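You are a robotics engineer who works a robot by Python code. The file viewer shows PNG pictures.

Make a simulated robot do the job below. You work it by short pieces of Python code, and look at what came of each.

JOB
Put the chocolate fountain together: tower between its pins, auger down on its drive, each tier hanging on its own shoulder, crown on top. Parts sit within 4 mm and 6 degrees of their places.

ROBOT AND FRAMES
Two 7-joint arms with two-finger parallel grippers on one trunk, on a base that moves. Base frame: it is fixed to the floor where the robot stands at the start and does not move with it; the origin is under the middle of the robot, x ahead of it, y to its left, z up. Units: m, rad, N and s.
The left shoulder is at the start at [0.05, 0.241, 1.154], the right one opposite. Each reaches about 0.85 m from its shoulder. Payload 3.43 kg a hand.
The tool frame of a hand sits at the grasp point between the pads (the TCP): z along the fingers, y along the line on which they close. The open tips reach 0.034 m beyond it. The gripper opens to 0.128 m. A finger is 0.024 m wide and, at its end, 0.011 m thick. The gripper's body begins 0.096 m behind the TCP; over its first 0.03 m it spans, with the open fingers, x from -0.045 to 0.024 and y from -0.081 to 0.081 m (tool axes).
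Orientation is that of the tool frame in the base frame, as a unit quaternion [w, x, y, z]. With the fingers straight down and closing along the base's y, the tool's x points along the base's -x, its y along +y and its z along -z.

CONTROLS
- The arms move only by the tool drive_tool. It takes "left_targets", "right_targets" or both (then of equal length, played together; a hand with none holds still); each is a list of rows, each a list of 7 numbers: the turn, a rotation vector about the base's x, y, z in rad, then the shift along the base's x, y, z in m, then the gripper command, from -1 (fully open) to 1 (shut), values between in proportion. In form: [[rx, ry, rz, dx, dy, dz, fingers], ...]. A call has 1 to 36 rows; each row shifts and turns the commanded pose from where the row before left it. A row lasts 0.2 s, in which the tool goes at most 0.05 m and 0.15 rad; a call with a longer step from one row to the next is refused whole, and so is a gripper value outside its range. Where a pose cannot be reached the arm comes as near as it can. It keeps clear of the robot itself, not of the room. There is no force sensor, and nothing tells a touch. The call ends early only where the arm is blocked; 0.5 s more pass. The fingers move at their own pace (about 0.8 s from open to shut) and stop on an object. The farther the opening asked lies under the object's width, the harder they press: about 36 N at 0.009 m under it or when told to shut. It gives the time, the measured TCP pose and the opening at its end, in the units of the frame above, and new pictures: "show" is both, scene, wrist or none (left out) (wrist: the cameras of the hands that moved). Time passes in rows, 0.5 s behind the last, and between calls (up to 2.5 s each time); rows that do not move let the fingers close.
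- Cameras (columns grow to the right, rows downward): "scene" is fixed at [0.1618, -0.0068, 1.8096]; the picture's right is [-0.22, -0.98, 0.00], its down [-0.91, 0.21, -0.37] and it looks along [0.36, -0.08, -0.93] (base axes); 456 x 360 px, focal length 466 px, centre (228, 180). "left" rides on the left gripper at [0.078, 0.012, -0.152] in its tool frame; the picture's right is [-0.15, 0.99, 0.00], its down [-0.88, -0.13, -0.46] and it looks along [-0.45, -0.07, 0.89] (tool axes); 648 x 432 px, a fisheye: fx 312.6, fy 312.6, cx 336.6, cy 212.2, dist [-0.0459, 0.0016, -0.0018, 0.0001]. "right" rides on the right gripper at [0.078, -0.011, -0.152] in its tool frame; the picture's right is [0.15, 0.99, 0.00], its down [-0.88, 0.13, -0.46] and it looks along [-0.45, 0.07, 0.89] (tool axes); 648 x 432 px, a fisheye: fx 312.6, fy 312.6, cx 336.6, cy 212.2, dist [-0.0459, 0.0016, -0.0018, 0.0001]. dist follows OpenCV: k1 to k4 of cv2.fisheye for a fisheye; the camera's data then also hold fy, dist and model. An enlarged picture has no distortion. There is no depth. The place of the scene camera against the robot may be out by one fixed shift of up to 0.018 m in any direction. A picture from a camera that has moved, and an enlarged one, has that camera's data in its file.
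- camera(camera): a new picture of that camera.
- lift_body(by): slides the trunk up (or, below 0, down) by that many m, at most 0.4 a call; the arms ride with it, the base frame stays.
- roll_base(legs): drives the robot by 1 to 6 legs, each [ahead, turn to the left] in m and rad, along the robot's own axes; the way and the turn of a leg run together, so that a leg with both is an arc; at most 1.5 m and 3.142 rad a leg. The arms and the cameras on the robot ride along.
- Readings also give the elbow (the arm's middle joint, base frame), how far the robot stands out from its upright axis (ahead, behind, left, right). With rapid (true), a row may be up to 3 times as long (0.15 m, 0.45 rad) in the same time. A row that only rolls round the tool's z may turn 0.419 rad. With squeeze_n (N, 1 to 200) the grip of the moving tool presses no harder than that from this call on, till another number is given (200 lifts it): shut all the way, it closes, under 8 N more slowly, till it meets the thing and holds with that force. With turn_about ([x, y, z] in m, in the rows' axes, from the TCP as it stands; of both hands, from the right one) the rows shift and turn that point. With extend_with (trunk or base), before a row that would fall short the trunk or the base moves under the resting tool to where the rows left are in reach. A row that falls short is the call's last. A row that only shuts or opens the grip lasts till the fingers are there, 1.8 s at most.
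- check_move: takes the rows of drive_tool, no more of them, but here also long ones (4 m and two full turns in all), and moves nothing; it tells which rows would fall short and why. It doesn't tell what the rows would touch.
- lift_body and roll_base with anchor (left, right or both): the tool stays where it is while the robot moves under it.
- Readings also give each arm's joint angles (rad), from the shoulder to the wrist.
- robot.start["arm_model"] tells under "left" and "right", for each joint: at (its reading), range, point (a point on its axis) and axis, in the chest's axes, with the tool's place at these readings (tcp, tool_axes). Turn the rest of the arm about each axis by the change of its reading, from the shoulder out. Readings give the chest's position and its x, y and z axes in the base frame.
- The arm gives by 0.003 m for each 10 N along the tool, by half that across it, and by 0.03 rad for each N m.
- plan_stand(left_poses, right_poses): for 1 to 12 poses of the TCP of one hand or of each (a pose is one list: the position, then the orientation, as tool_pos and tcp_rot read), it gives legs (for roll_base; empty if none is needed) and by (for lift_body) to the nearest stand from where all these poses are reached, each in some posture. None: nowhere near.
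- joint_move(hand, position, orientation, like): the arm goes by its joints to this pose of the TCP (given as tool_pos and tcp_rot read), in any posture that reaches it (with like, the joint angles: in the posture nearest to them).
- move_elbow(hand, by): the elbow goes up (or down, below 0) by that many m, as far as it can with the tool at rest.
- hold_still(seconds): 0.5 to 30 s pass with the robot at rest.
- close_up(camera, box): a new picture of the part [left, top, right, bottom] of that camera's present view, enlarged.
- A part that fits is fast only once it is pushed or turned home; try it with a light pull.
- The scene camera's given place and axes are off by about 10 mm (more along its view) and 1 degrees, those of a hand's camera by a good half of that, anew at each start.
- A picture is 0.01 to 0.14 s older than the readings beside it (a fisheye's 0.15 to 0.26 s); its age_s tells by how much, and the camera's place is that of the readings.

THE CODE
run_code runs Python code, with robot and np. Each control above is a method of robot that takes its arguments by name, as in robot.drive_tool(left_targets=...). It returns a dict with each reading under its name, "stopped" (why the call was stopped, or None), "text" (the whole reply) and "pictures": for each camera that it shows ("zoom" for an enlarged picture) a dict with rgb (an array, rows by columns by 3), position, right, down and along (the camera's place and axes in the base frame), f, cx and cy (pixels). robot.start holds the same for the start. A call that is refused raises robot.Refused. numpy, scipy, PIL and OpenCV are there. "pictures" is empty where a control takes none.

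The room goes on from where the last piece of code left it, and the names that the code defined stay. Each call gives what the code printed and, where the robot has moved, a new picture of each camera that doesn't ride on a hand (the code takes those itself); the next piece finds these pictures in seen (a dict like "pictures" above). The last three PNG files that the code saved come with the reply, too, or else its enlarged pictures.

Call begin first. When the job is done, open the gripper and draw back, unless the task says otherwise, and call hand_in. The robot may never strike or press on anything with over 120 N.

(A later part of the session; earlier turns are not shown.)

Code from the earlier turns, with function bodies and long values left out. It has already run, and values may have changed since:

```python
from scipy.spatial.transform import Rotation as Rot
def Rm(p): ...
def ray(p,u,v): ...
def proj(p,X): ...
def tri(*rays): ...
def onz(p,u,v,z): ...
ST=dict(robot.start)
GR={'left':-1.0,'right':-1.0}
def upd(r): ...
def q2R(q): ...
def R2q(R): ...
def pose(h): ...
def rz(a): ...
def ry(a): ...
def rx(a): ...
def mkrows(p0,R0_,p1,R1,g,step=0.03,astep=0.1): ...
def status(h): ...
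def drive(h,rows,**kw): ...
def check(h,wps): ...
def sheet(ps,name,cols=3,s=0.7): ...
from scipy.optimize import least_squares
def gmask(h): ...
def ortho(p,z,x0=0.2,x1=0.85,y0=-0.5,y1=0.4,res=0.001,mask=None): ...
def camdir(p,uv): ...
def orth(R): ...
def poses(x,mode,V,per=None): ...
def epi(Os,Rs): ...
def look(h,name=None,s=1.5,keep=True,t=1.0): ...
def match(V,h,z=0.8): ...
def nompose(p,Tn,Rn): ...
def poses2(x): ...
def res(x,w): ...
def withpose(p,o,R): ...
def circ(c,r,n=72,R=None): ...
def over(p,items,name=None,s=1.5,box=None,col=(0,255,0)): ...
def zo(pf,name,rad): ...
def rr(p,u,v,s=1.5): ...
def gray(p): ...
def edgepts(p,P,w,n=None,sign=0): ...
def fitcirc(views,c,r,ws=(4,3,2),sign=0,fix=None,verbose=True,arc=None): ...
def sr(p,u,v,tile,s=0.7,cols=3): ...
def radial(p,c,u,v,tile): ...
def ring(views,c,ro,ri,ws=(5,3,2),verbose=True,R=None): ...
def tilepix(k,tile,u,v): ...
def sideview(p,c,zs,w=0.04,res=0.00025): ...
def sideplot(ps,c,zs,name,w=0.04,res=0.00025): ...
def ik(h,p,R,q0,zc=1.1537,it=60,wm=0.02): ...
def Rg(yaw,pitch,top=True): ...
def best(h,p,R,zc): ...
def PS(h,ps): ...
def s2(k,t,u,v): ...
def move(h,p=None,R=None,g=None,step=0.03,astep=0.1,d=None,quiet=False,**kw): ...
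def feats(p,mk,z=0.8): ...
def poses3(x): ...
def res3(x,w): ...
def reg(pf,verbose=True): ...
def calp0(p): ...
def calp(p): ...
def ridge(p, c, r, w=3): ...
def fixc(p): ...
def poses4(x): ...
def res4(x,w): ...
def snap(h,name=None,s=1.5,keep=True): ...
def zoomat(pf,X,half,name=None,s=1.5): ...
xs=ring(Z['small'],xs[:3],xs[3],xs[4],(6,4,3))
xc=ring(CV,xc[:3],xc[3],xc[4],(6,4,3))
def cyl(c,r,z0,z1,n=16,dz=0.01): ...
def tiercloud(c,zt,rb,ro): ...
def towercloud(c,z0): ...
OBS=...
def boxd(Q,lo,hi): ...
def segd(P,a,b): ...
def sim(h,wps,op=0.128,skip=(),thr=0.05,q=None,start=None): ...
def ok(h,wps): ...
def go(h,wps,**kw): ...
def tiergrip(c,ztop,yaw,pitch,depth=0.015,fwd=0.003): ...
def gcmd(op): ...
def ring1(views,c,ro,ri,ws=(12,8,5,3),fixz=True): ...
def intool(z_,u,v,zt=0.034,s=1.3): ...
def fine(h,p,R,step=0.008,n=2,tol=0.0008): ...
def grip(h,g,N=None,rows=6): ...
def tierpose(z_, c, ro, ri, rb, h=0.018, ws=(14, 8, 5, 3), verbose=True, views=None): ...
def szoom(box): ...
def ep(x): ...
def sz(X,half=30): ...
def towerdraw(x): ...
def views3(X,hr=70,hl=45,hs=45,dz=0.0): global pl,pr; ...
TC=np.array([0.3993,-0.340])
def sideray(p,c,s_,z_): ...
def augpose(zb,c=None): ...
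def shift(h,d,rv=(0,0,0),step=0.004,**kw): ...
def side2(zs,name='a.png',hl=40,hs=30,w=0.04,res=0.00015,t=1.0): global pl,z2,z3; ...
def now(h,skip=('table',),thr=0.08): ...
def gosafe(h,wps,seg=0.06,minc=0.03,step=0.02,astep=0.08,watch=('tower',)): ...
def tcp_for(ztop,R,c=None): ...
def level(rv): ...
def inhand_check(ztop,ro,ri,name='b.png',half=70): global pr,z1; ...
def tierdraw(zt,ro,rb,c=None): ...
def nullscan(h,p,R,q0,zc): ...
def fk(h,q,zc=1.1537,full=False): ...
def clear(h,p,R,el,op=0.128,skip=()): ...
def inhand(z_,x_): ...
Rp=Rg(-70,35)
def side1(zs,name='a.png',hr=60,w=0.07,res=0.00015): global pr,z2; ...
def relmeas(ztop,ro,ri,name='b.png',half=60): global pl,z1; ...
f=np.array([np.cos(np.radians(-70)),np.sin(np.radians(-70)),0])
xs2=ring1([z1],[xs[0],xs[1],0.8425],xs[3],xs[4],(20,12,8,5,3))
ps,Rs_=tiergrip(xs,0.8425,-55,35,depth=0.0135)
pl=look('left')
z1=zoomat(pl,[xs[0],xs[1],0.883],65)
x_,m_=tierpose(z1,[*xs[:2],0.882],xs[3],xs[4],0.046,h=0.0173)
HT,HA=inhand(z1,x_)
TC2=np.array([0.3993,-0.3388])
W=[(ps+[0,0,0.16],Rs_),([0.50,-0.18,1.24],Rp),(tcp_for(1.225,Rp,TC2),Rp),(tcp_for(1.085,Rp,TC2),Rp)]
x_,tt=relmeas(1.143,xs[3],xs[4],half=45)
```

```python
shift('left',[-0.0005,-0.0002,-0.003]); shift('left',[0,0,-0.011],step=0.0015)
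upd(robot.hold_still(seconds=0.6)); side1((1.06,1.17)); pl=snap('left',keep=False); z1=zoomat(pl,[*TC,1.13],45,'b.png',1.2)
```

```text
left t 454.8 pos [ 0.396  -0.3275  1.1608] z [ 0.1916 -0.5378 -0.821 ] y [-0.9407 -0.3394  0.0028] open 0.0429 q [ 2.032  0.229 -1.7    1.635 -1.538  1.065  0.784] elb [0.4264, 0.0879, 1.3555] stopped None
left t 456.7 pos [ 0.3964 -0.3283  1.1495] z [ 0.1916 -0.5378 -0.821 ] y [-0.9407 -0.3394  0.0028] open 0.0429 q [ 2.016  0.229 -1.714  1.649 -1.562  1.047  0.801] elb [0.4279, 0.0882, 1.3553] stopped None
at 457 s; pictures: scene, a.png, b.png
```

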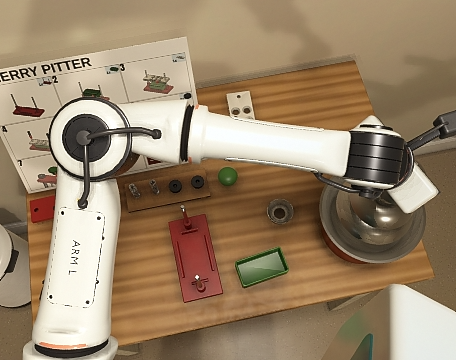

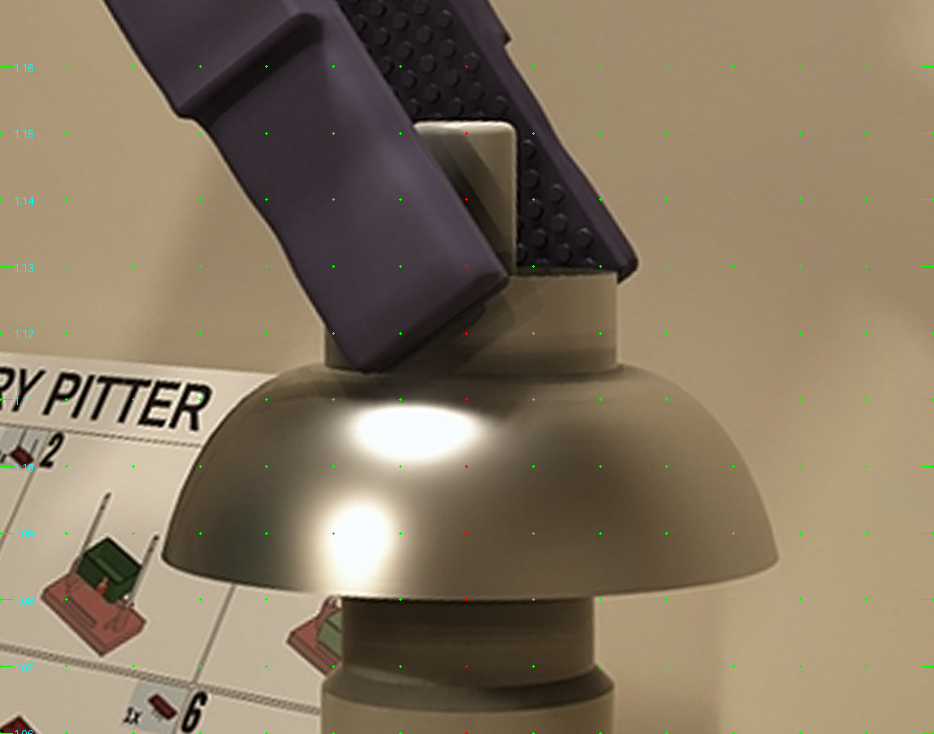

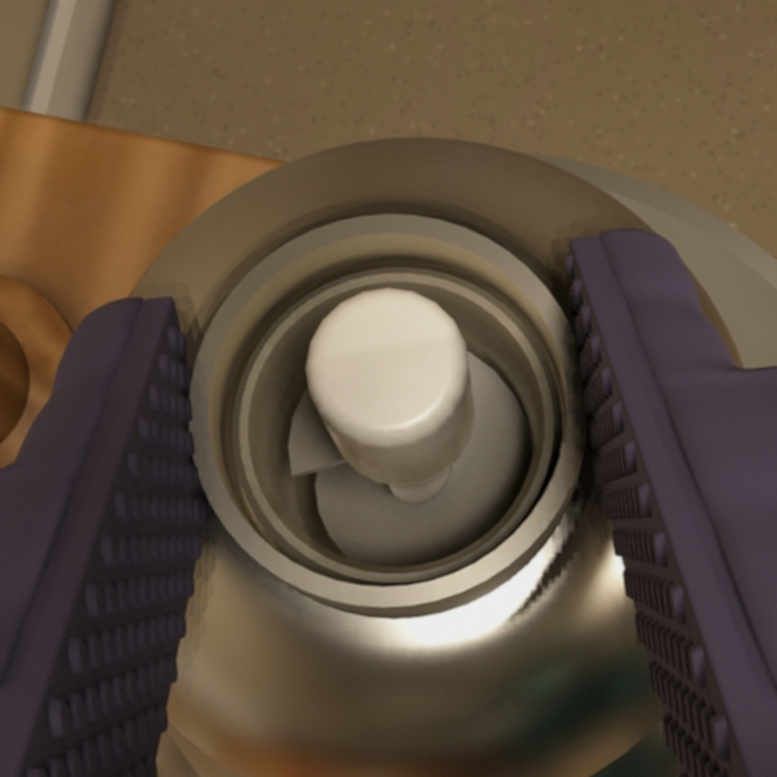

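```python
z_before=pose('left')[0][2]
shift('left',[-0.0003,0.0003,-0.020],step=0.003); assert abs(pose('left')[0][2]-(z_before-0.02))<0.0025
shift('left',[0,0,-0.020],step=0.003); assert abs(pose('left')[0][2]-(z_before-0.04))<0.0025
shift('left',[0,0,-0.0035],step=0.0015)
upd(robot.hold_still(seconds=0.6)); side1((1.02,1.16),'a.png',res=0.0002)
grip('left',gcmd(0.054),rows=4); grip('left',gcmd(0.078),rows=4)
shift('left',-0.01*f+[0,0,0.015],step=0.006); shift('left',-0.06*f+[0,0,0.04],step=0.015)
pl=look('left'); reg(pl,False); z1=zoomat(pl,[*TC,1.08],70); over(z1,tierdraw(1.086,0.0219,0.046,TC2),'c.png',s=1.2)
side1((0.92,1.16),'b.png',hr=90,w=0.09,res=0.00025)
```

```text
left t 459.0 pos [ 0.3952 -0.3274  1.1288] z [ 0.1916 -0.5378 -0.821 ] y [-0.9407 -0.3394  0.0028] open 0.0429 q [ 1.99   0.229 -1.74   1.676 -1.609  1.019  0.836] elb [0.4349, 0.0875, 1.3451] stopped None
left t 460.7 pos [ 0.3964 -0.3261  1.1083] z [ 0.1916 -0.5378 -0.821 ] y [-0.9407 -0.3394  0.0028] open 0.0429 q [ 1.96   0.229 -1.766  1.695 -1.658  0.991  0.867] elb [0.4371, 0.0858, 1.337] stopped None
left t 461.5 pos [ 0.3966 -0.326   1.1068] z [ 0.1957 -0.5381 -0.8199] y [-0.9403 -0.3405 -0.001 ] open 0.0429 q [ 1.957  0.229 -1.768  1.696 -1.665  0.988  0.871] elb [0.4345, 0.0843, 1.3357] stopped None
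left t 463.5 pos [ 0.3952 -0.3268  1.1056] z [ 0.1945 -0.5336 -0.8231] y [-0.9407 -0.3393 -0.0024] open 0.0538 q [ 1.957  0.223 -1.77   1.693 -1.663  0.991  0.869] elb [0.4316, 0.0839, 1.335] stopped None
left t 464.9 pos [ 0.3952 -0.3267  1.1056] z [ 0.1945 -0.5336 -0.8231] y [-0.9407 -0.3393 -0.0024] open 0.0779 q [ 1.957  0.223 -1.77   1.693 -1.663  0.993  0.869] elb [0.4372, 0.0823, 1.3389] stopped None
left t 466.2 pos [ 0.392  -0.3172  1.1199] z [ 0.1945 -0.5336 -0.8231] y [-0.9407 -0.3393 -0.0024] open 0.0779 q [ 1.984  0.25  -1.749  1.726 -1.639  1.018  0.871] elb [0.4359, 0.0923, 1.344] stopped None
left t 467.7 pos [ 0.3708 -0.2609  1.1605] z [ 0.1959 -0.5317 -0.824 ] y [-0.9401 -0.3407 -0.0036] open 0.0779 q [ 2.101  0.398 -1.695  1.93  -1.553  1.082  0.916] elb [0.4347, 0.145, 1.37] stopped None
at 469 s; pictures: scene, a.png, c.png, b.png
```

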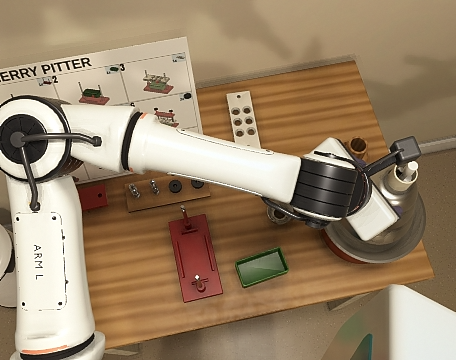

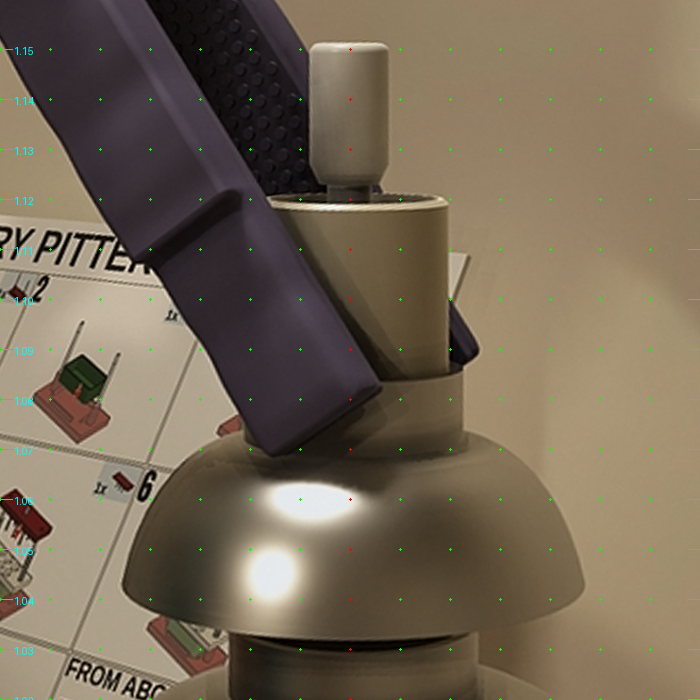

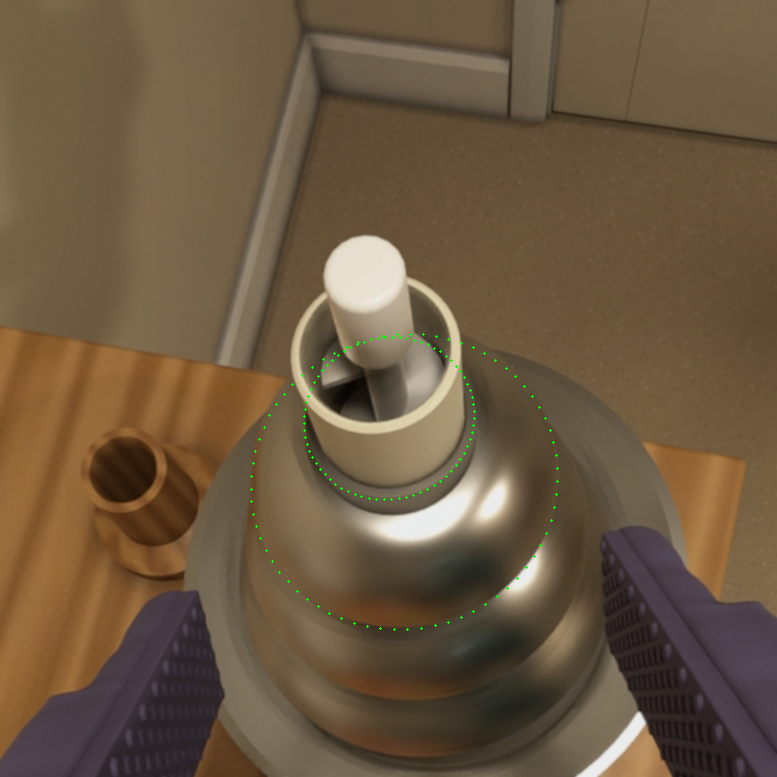

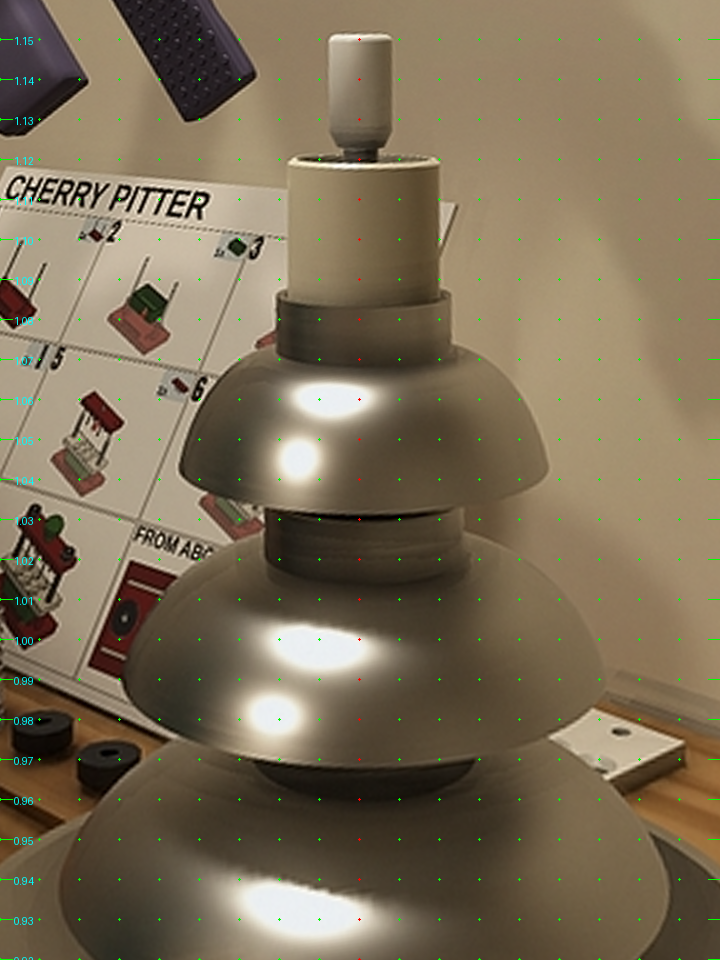

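```python
OBS['tower']=np.concatenate([OBS['tower'],tiercloud(TC,1.086,0.046,0.022)])
for yaw,pitch in ((-70,35),(-90,30),(-90,35),(-105,30)):
    p,R=tiergrip(xc,0.8304,yaw,pitch,depth=0.016); q,e,m,el=ik('left',p,R,ST['left_joint angles'],1.222,40)
    print(yaw,pitch,'e %.3f m %.2f'%(e,m),q.round(1),{k:(round(float(v[0]),3),v[1]) for k,v in clear('left',p,R,el,0.082,('crown',)).items() if v[0]<0.07})
W=[([0.40,-0.15,1.17],Rg(-75,40)),([0.52,0.04,1.06],Rg(-95,70))]
sim('left',W,0.08,thr=0.07); go('left',W)
pl=look('left','b.png'); reg(pl); z1=zoomat(pl,[xc[0],xc[1],0.815],25); sideplot([z1],xc,(0.77,0.87),'a.png',w=0.05,res=0.00012)
```

```text
-70 35 e 0.000 m 0.44 [ 1.2  0.8 -1.8  1.9 -2.4  0.8  0.8] {'pan': (0.025, 'fing'), 'post2': (0.033, 'back'), 'ball': (0.058, 'fing'), 'tray': (0.029, 'fing'), 'table': (0.014, 'fing')}
-90 30 e 0.000 m 0.74 [ 1.3  0.7 -1.8  1.8 -1.9  0.7  0.1] {'pan': (0.041, 'fing'), 'post2': (0.064, 'back'), 'ball': (0.06, 'fing'), 'tray': (0.026, 'fing'), 'table': (0.014, 'fing')}
-90 35 e 0.000 m 0.71 [ 1.3  0.8 -1.8  1.8 -1.9  0.6  0.1] {'pan': (0.042, 'fing'), 'post2': (0.045, 'back'), 'ball': (0.052, 'body'), 'tray': (0.025, 'fing'), 'table': (0.014, 'fing')}
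-105 30 e 0.000 m 0.79 [ 1.3  0.7 -1.8  1.7 -1.6  0.7 -0.4] {'pan': (0.053, 'fing'), 'post2': (0.061, 'back'), 'ball': (0.061, 'body'), 'tray': (0.028, 'fing'), 'table': (0.014, 'fing')}
 -> [ 0.4  -0.15  1.17] ikerr 0.000 q [ 2.1  0.9 -1.7  2.2 -1.5  1.   0.7] el [0.44 0.29 1.33] {'tower': (0.064, 'fing')}
 -> [0.52 0.04 1.06] ikerr 0.000 q [ 1.7  1.6 -2.   1.9 -0.3  0.8 -1.6] el [0.32 0.45 1.22] {}
left t 472.1 pos [0.5203 0.0417 1.0592] z [-0.0765 -0.9392 -0.3346] y [-0.9965  0.083  -0.005 ] open 0.0779 q [ 1.616  1.632 -1.894  1.881 -0.316  0.829 -1.625] elb [0.3166, 0.4534, 1.2173] stopped None
reg n 32 rot [ 0.01  0.03 -0.04] mm [-0.3  0.  -0. ] med 0.48 0.36
at 473 s; pictures: scene, b.png, a.png
```

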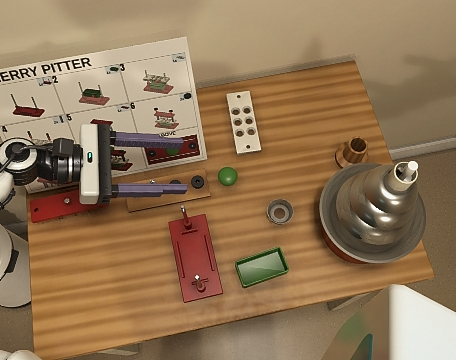

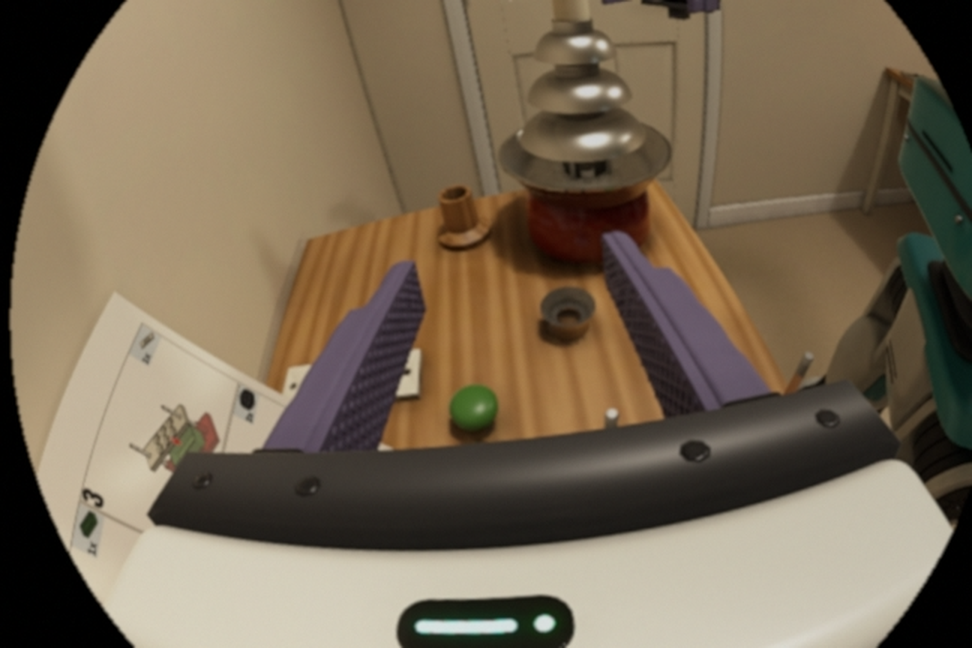

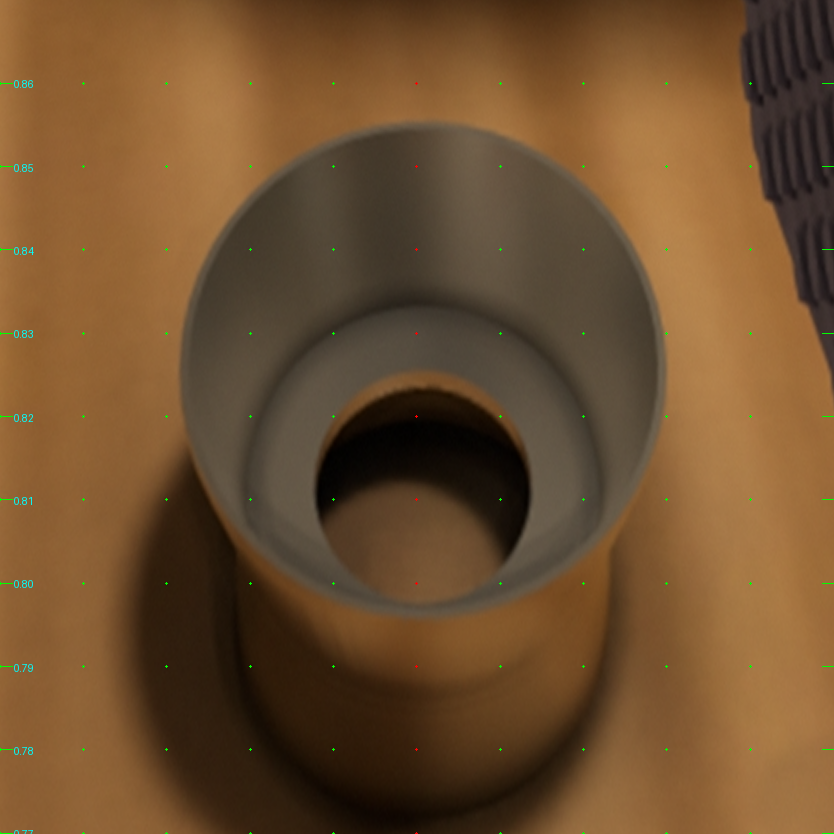

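```python
pc_,Rc_=tiergrip(xc,0.8304,-90,30,depth=0.016)
GR['left']=gcmd(0.082)
W=[([0.48,-0.08,1.08],Rg(-90,45)),(pc_+[0,0.01,0.15],Rc_),(pc_+[0,0,0.045],Rc_),(pc_,Rc_)]
sim('left',W,0.082,thr=0.06,skip=('table',))
go('left',W[:2],step=0.02); gosafe('left',W[2:3],seg=0.06,step=0.015,watch=('tower','post1','post2'),minc=0.025)
pl=look('left'); reg(pl); z1=zoomat(pl,[xc[0],xc[1],0.83],60)
xc2=ring1([z1],[xc[0],xc[1],0.8304],xc[3],xc[4],(12,8,5,3)); over(z1,[circ(xc[:3],xc[3]),circ([*xc[:2],0.814],0.0128)],'a.png',s=1.2)
assert np.linalg.norm(xc2[:2]-xc[:2])<0.002
xc[:2]=(xc[:2]+xc2[:2])/2; pc_,Rc_=tiergrip(xc,0.8304,-90,30,depth=0.016)
fine('left',pc_,Rc_,n=1); now('left')
pl=look('left'); z1=zoomat(pl,[xc[0],xc[1],0.83],70,'b.png',1.2)
```

```text
-> [ 0.48 -0.08  1.08] ikerr 0.000 q [ 1.8  1.3 -1.8  2.1 -1.3  0.8 -0.3] el [0.41 0.38 1.25] {}
 -> [ 0.4636 -0.1562  0.9993] ikerr 0.000 q [ 1.8  0.8 -1.9  2.  -1.5  0.8  0.1] el [0.46 0.26 1.26] {}
 -> [ 0.4636 -0.1662  0.8943] ikerr 0.000 q [ 1.6  0.7 -2.   1.8 -1.8  0.7  0.1] el [0.47 0.23 1.22] {'pan': (0.041, 'fing'), 'crown': (0.031, 'fing'), 'tray': (0.044, 'fing')}
 -> [ 0.4636 -0.1662  0.8493] ikerr 0.000 q [ 1.5  0.7 -2.   1.8 -1.8  0.6  0.2] el [0.47 0.22 1.19] {'pan': (0.041, 'fing'), 'crown': (0.012, 'fing'), 'ball': (0.06, 'fing'), 'tray': (0.026, 'fing')}
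left t 476.5 pos [ 0.4631 -0.1551  1.0002] z [-0.0054 -0.4964 -0.8681] y [-1.     -0.0037  0.0083] open 0.0817 q [ 1.873  0.789 -1.995  1.958 -1.484  0.784  0.084] elb [0.4609, 0.251, 1.2763] stopped None
  now [ 0.4641 -0.1666  0.8952] el [0.4725, 0.2228, 1.2349] {'pan': (0.041, 'fing'), 'crown': (0.031, 'fing'), 'tray': (0.045, 'fing')}
left t 478.9 pos [ 0.4641 -0.1666  0.8952] z [-0.0076 -0.4964 -0.8681] y [-1.      0.0046  0.0061] open 0.0817 q [ 1.658  0.696 -2.086  1.847 -1.709  0.593  0.148] elb [0.4725, 0.2228, 1.2349] stopped None
reg n 238 rot [-0.06 -0.01 -0.06] mm [ 0.1 -1.  -0. ] med 0.41 0.15
ring1 [ 0.463  -0.1769  0.8304  0.029   0.0279] med 0.25 241
left t 482.4 pos [ 0.464  -0.1658  0.851 ] z [ 0.0056 -0.5065 -0.8622] y [-1.     -0.0066 -0.0026] open 0.0817 q [ 1.557  0.665 -2.115  1.785 -1.84   0.51   0.213] elb [0.4739, 0.2109, 1.2087] stopped None
  now [ 0.464  -0.1658  0.851 ] el [0.4739, 0.2109, 1.2087] {'pan': (0.041, 'fing'), 'post2': (0.063, 'back'), 'crown': (0.011, 'fing'), 'ball': (0.06, 'fing'), 'tray': (0.027, 'fing')}
at 483 s; pictures: scene, a.png, b.png
```

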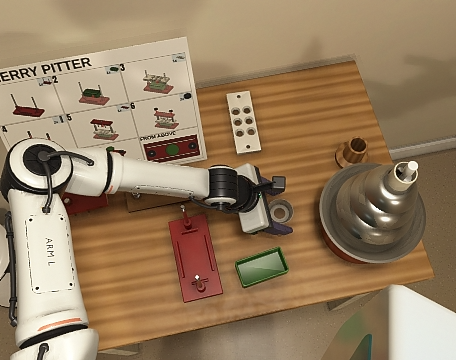

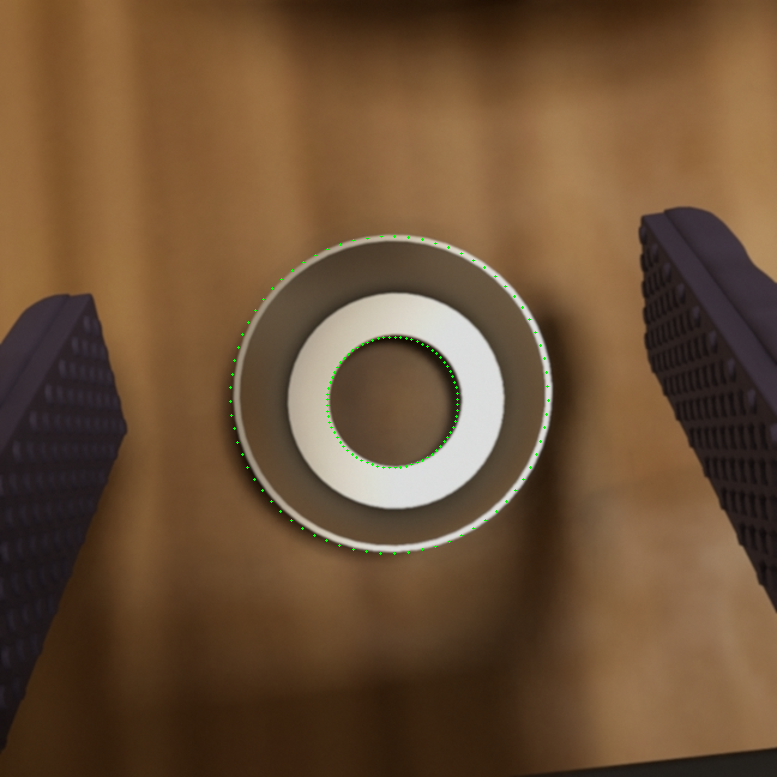

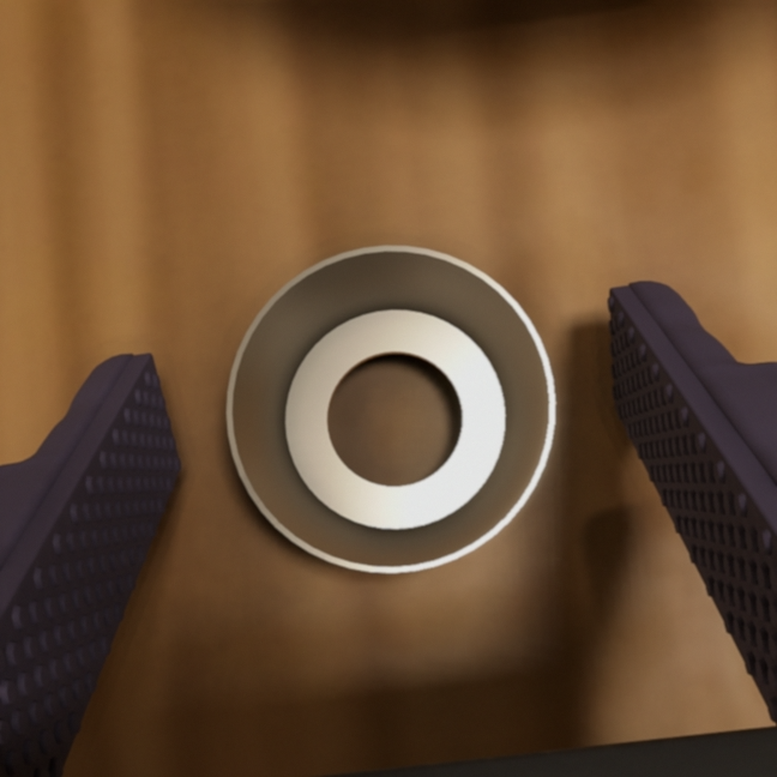

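```python
def crownpose(z_,c,ws=(12,8,5,3),hf=0.016):
    x=np.array([*c[:3],0,0],float)
    def model(y):
        R=Rot.from_rotvec([y[3],y[4],0]).as_matrix(); return [circ(y[:3],0.029,120,R),circ(y[:3],0.0279,120,R),circ(y[:3]-hf*R[:,2],0.0209,120,R),circ(y[:3]-hf*R[:,2],0.0128,120,R)]
    for w in ws:
        E=[edgepts(z_,m,w,sign=sg) for m,sg in zip(model(x),(-1,1,-1,0))]
        s=least_squares(lambda y:np.concatenate([((proj(z_,m)-a[0])*a[1]).sum(1)[a[2]] for m,a in zip(model(y),E)]),x,loss='cauchy',f_scale=1.0,x_scale=[.001,.001,.001,.03,.03]); x=s.x
    print('crown',x[:3],'tilt',np.degrees(x[3:]),'med',np.median(abs(s.fun)).round(2),[int(a[2].sum()) for a in E]); return x,model(x)
x_,m_=crownpose(z1,[*xc[:2],0.8304]); print(inhand(z1,x_))
shift('left',[0,0,-0.001])
grip('left',1.0,18,rows=8)
pl=look('left'); z1=zoomat(pl,[xc[0],xc[1],0.83],70); x_,m_=crownpose(z1,[*xc[:2],0.8304]); print(inhand(z1,x_)); over(z1,m_,'a.png',s=1.2)
shift('left',[0,0,0.04],step=0.006)
pl=look('left'); z1=zoomat(pl,[xc[0],xc[1],0.87],70); x_,m_=crownpose(z1,[*xc[:2],0.8704]); HT,HA=inhand(z1,x_); print(HT,HA); over(z1,m_,'b.png',s=1.2)
```

```text
crown [ 0.4632 -0.1755  0.8312] tilt [ 0.0334 -0.068 ] med 0.25 [120, 120, 120, 120]
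(array([-0.0011,  0.0008,  0.0217]), array([ 0.5067, -0.0003, -0.8621]))
left t 484.0 pos [ 0.4634 -0.1659  0.8479] z [ 0.0056 -0.5065 -0.8622] y [-1.     -0.0066 -0.0026] open 0.0817 q [ 1.553  0.663 -2.117  1.782 -1.843  0.508  0.215] elb [0.475, 0.2067, 1.2079] stopped None
left t 487.1 pos [ 0.4638 -0.166   0.8481] z [-0.0043 -0.505  -0.8631] y [-1.     -0.0026  0.0066] open 0.0556 q [ 1.555  0.661 -2.115  1.775 -1.817  0.506  0.194] elb [0.475, 0.2067, 1.2079] stopped None
crown [ 0.4629 -0.1754  0.8305] tilt [0.2188 0.4199] med 0.26 [105, 100, 120, 120]
(array([-0.0004,  0.0005,  0.0204]), array([ 0.508 , -0.0003, -0.8614]))
left t 489.9 pos [ 0.4653 -0.1657  0.8883] z [-0.0057 -0.5062 -0.8624] y [-1.     -0.0022  0.0079] open 0.0556 q [ 1.648  0.691 -2.103  1.836 -1.731  0.564  0.166] elb [0.4711, 0.2172, 1.2321] stopped None
crown [ 0.4645 -0.1755  0.8709] tilt [0.0827 0.3566] med 0.27 [95, 101, 120, 120]
[-0.0004  0.0005  0.0203] [ 0.5069  0.001  -0.862 ]
at 491 s; pictures: scene, a.png, b.png
```

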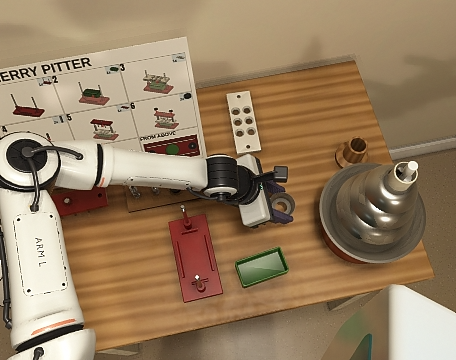

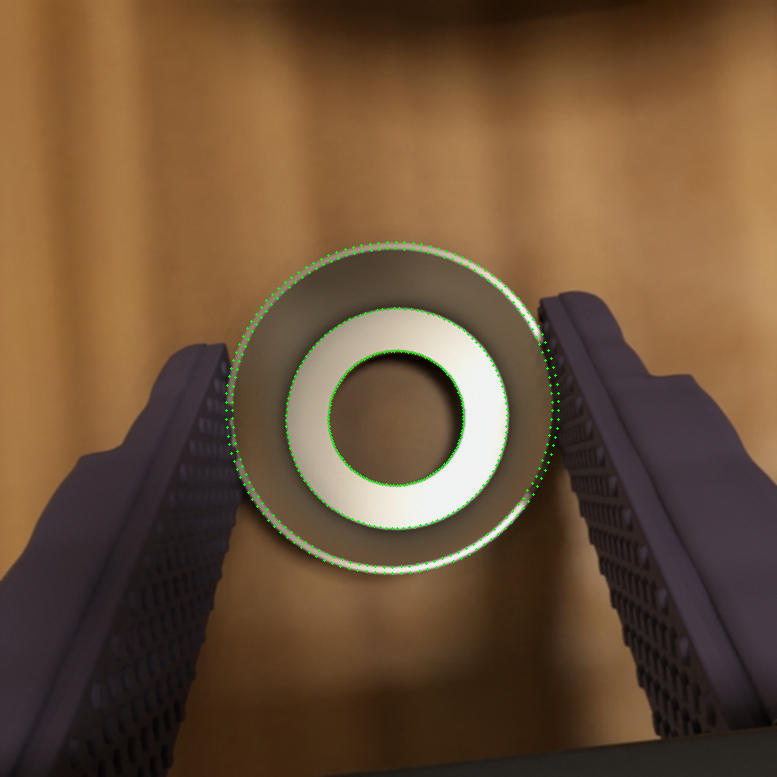

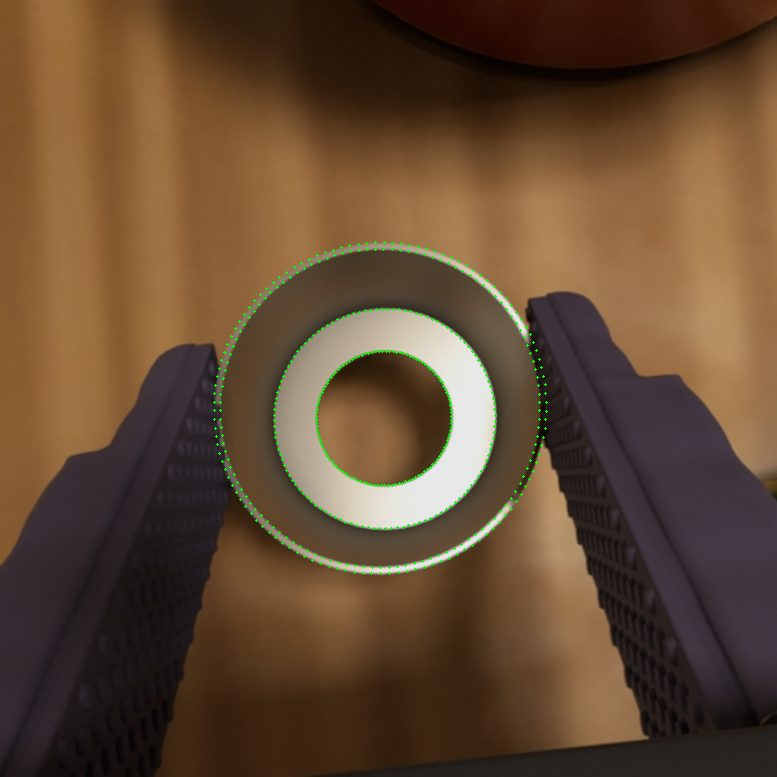

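```python
del OBS['crown']
Rp=Rg(-75,30.4)
W=[(pc_+[0.005,0.015,0.18],Rc_),([0.46,-0.16,1.23],Rp),(tcp_for(1.215,Rp,TC2),Rp),(tcp_for(1.138,Rp,TC2),Rp)]
sim('left',W,0.056,thr=0.06,skip=('table',))
go('left',W[:3],step=0.02,astep=0.08)
go('left',[(tcp_for(1.19,Rp,TC2),Rp)],step=0.008)
pl=look('left'); reg(pl,False); z1=zoomat(pl,[*TC,1.19],65); x_,m_=crownpose(z1,[*TC2,1.19]); print(inhand(z1,x_)); over(z1,m_+[circ([*TC2,1.151],0.008,24)],'b.png',s=1.3)
side1((1.09,1.21),w=0.05,res=0.00012,hr=45)
```

```text
-> [ 0.4683 -0.1513  1.0293] ikerr 0.000 q [ 1.9  0.8 -2.   2.  -1.4  0.8  0. ] el [0.46 0.26 1.29] {'pan': (0.045, 'fing')}
 -> [ 0.46 -0.16  1.23] ikerr 0.000 q [ 2.3  0.7 -1.8  1.8 -1.1  1.2  0.3] el [0.42 0.25 1.38] {}
 -> [ 0.3972 -0.329   1.2327] ikerr 0.000 q [ 2.2  0.1 -1.8  1.4 -1.1  1.1  0.4] el [0.39 0.08 1.41] {'tower': (0.049, 'fing')}
 -> [ 0.3972 -0.329   1.1557] ikerr 0.000 q [ 2.2  0.2 -1.9  1.5 -1.3  1.   0.6] el [0.41 0.08 1.39] {'tower': (0.009, 'fing')}
left t 498.2 pos [ 0.4003 -0.329   1.233 ] z [ 0.1329 -0.4906 -0.8612] y [-0.9675 -0.253  -0.0052] open 0.0553 q [ 2.218  0.157 -1.754  1.388 -1.155  1.14   0.44 ] elb [0.3926, 0.0835, 1.4059] stopped None
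left t 499.4 pos [ 0.3967 -0.33    1.2078] z [ 0.1319 -0.4863 -0.8638] y [-0.9642 -0.2651  0.002 ] open 0.0553 q [ 2.192  0.162 -1.78   1.442 -1.189  1.091  0.492] elb [0.3983, 0.0845, 1.399] stopped None
crown [ 0.3981 -0.3399  1.1898] tilt [0.0722 0.2951] med 0.26 [87, 101, 120, 119]
(array([-0.0004,  0.0005,  0.0204]), array([ 0.5076, -0.0018, -0.8616]))
at 500 s; pictures: scene, b.png, a.png
```

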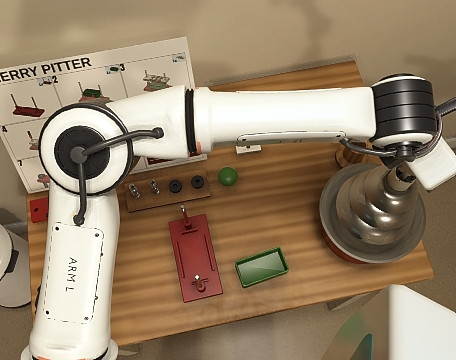

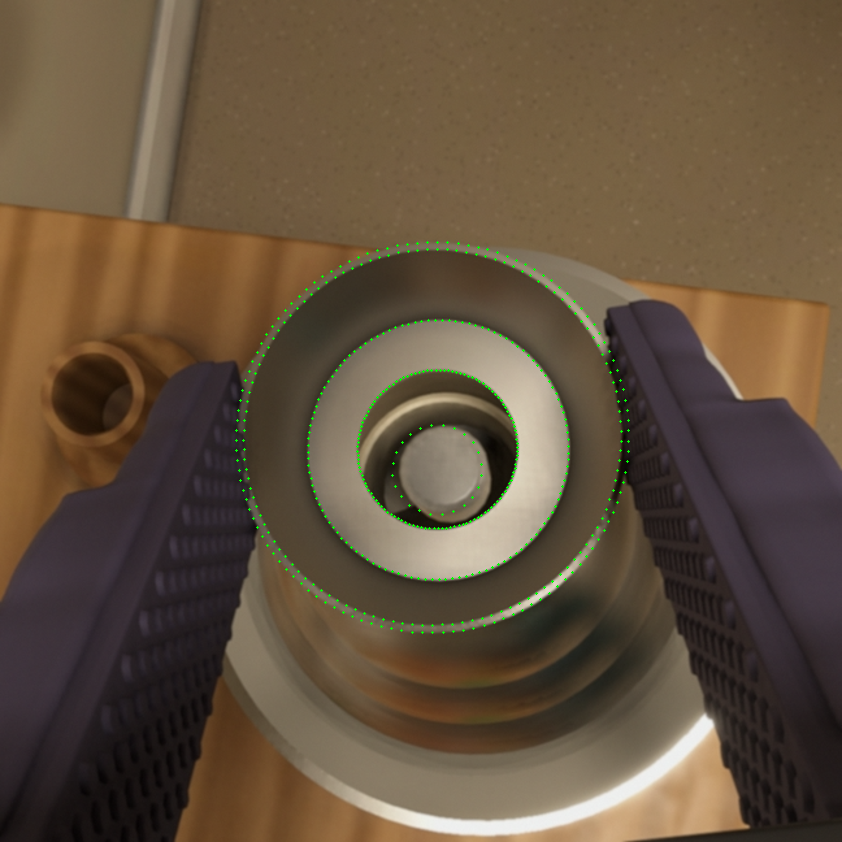

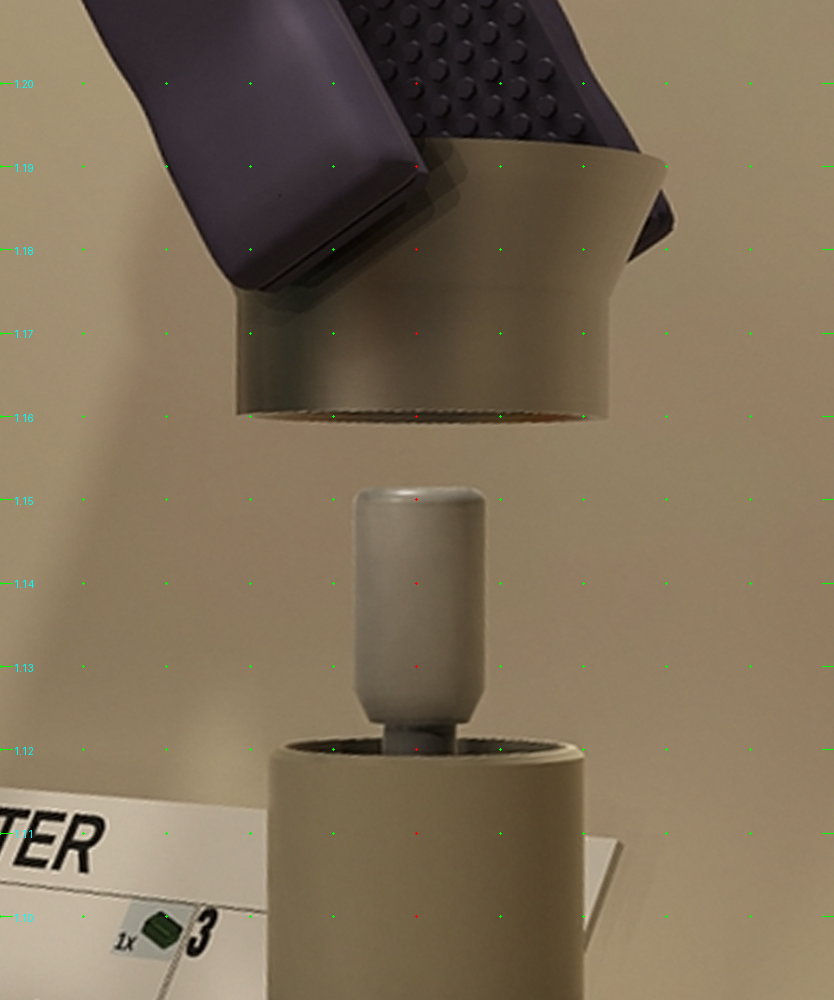

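```python
shift('left',[0.0012,0.0008,0]); shift('left',[0,0,-0.036],step=0.005)
pl=look('left'); reg(pl,False); z1=zoomat(pl,[*TC,1.15],50); x_,m_=crownpose(z1,[*TC2,1.154]); print(inhand(z1,x_))
kn=fitcirc([z1],[0.3984,-0.339,1.1502],0.008,(12,8,5,3),sign=-1,fix=[2,3]); print('crown-knob',(x_[:2]-kn[:2])*1000)
over(z1,m_+[circ(kn[:3],0.008,24)],'b.png',s=1.3)
pr=snap('right',keep=False); z2=zoomat(pr,[*TC,1.13],35); z3=sz([*TC,1.13],30); sideplot([z2,z3],TC,(1.07,1.18),'a.png',w=0.04,res=0.00012)
```

```text
left t 500.7 pos [ 0.3972 -0.3293  1.2061] z [ 0.1322 -0.4887 -0.8624] y [-0.9642 -0.265   0.0024] open 0.0553 q [ 2.194  0.166 -1.78   1.445 -1.19   1.089  0.492] elb [0.3981, 0.0851, 1.3979] stopped None
left t 502.8 pos [ 0.3975 -0.3287  1.1729] z [ 0.1326 -0.4888 -0.8622] y [-0.9638 -0.2665  0.0028] open 0.0553 q [ 2.155  0.176 -1.822  1.513 -1.25   1.019  0.543] elb [0.4057, 0.0834, 1.3879] stopped None
crown [ 0.3993 -0.3382  1.1543] tilt [0.054  0.2519] med 0.5 [79, 102, 120, 120]
(array([-0.0003,  0.0005,  0.0202]), array([ 0.5075, -0.0011, -0.8616]))
circle [ 0.3982 -0.3387  1.1502  0.0078] med 0.26 n [118]
crown-knob [1.1701 0.4852]
at 504 s; pictures: scene, b.png, a.png
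```

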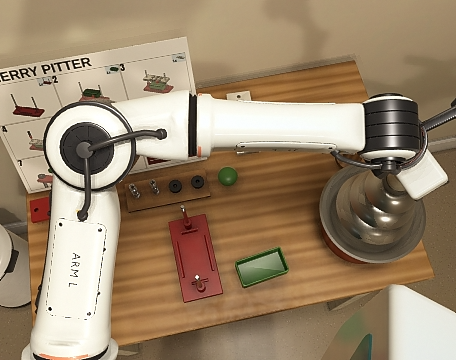

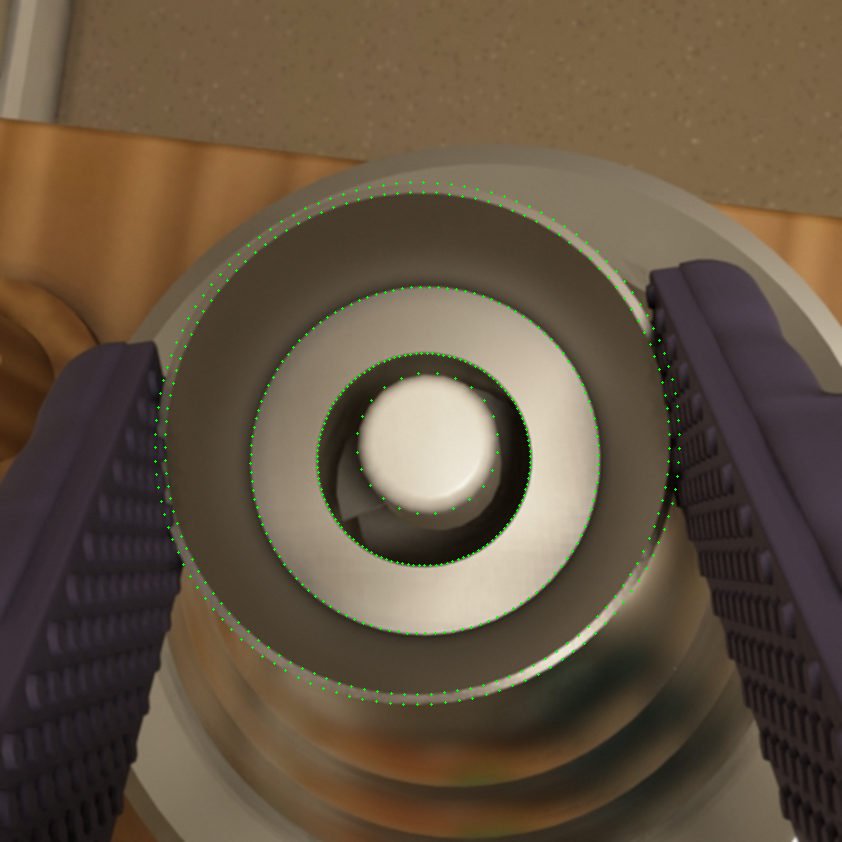

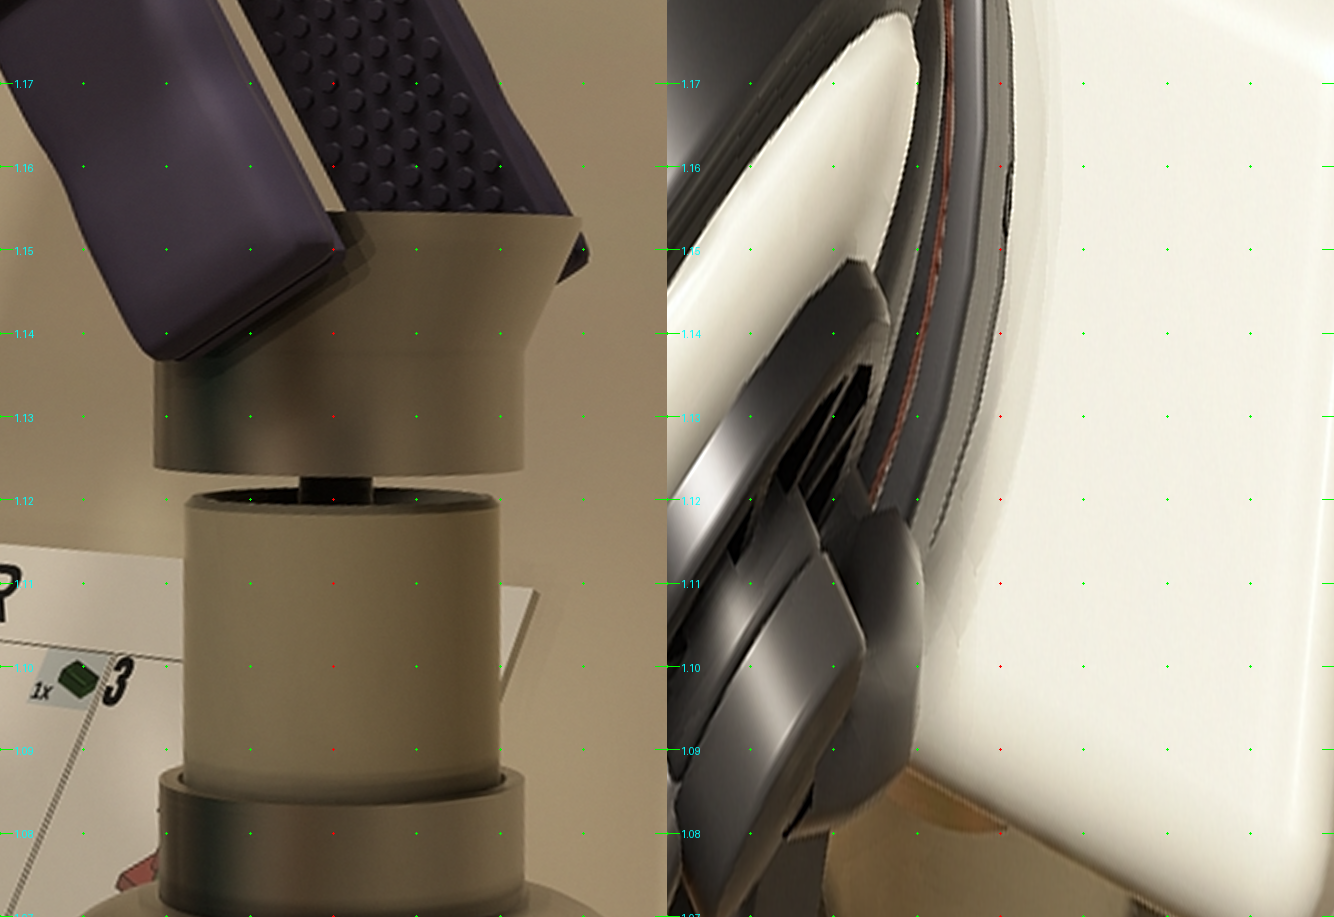

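```python
shift('left',[0,-0.0004,-0.002]); shift('left',[0,0,-0.008],step=0.0012)
def crownlook(zt,a='a.png',b='b.png'):
    global pl,pr,z1,z2
    pl=look('left',keep=False); z1=zoomat(pl,[*TC,1.14],50); x_,m_=crownpose(z1,[*TC2,zt]); print(inhand(z1,x_)); over(z1,m_,b,s=1.0)
    pr=snap('right',keep=False); z2=zoomat(pr,[*TC,1.12],35); sideplot([z2],TC,(1.07,1.17),a,w=0.04,res=0.00012)
crownlook(1.144)
```

```text
left t 504.2 pos [ 0.397  -0.3289  1.1697] z [ 0.1322 -0.4887 -0.8624] y [-0.9642 -0.265   0.0024] open 0.0553 q [ 2.152  0.176 -1.826  1.517 -1.255  1.014  0.548] elb [0.4057, 0.0834, 1.3879] stopped None
left t 505.9 pos [ 0.3969 -0.3286  1.1609] z [ 0.1319 -0.4863 -0.8638] y [-0.9642 -0.2651  0.002 ] open 0.0553 q [ 2.143  0.175 -1.834  1.529 -1.267  1.     0.559] elb [0.4043, 0.0864, 1.3869] stopped None
crown [ 0.3992 -0.3384  1.144 ] tilt [0.0475 0.2676] med 0.49 [68, 101, 120, 120]
(array([-0.0003,  0.0005,  0.0202]), array([ 0.5074, -0.001 , -0.8617]))
at 507 s; pictures: scene, b.png, a.png
```

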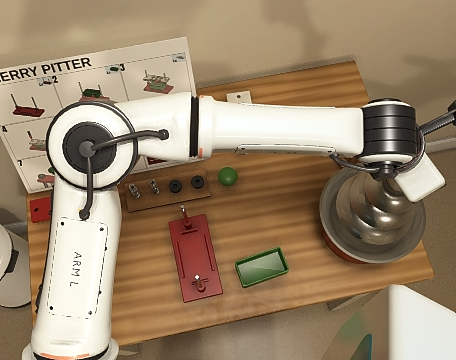

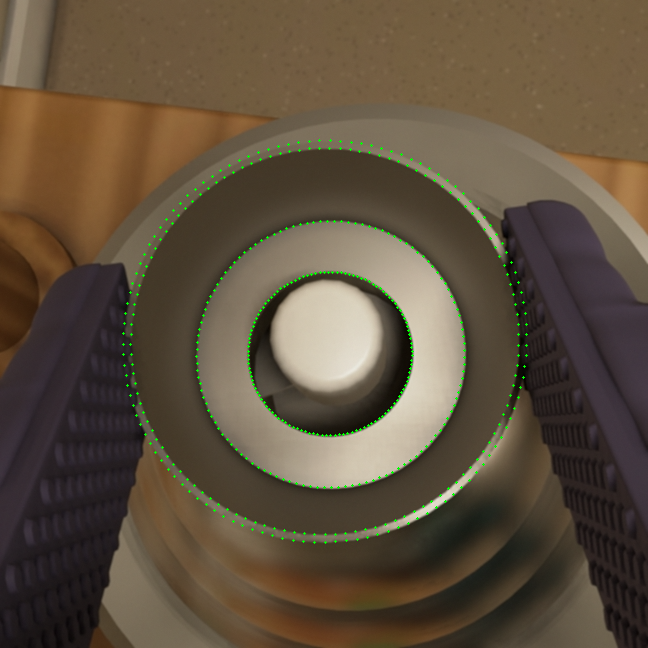

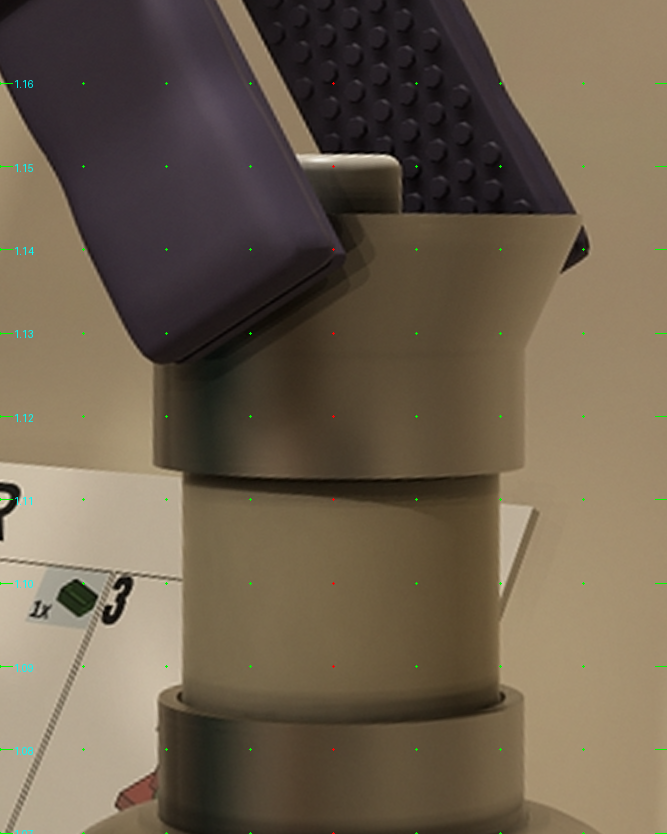

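```python
shift('left',[0.0002,-0.0002,-0.0066],step=0.0012)
crownlook(1.138)
```

```text
left t 508.2 pos [ 0.3966 -0.3287  1.1551] z [ 0.1322 -0.4887 -0.8624] y [-0.9642 -0.265   0.0024] open 0.0553 q [ 2.136  0.175 -1.841  1.536 -1.279  0.988  0.567] elb [0.4106, 0.0845, 1.3888] stopped None
crown [ 0.3984 -0.3382  1.1384] tilt [0.2047 0.3996] med 0.29 [69, 102, 120, 115]
(array([-0.0003,  0.0005,  0.0203]), array([ 0.5106, -0.0025, -0.8598]))
at 509 s; pictures: scene, b.png, a.png
```

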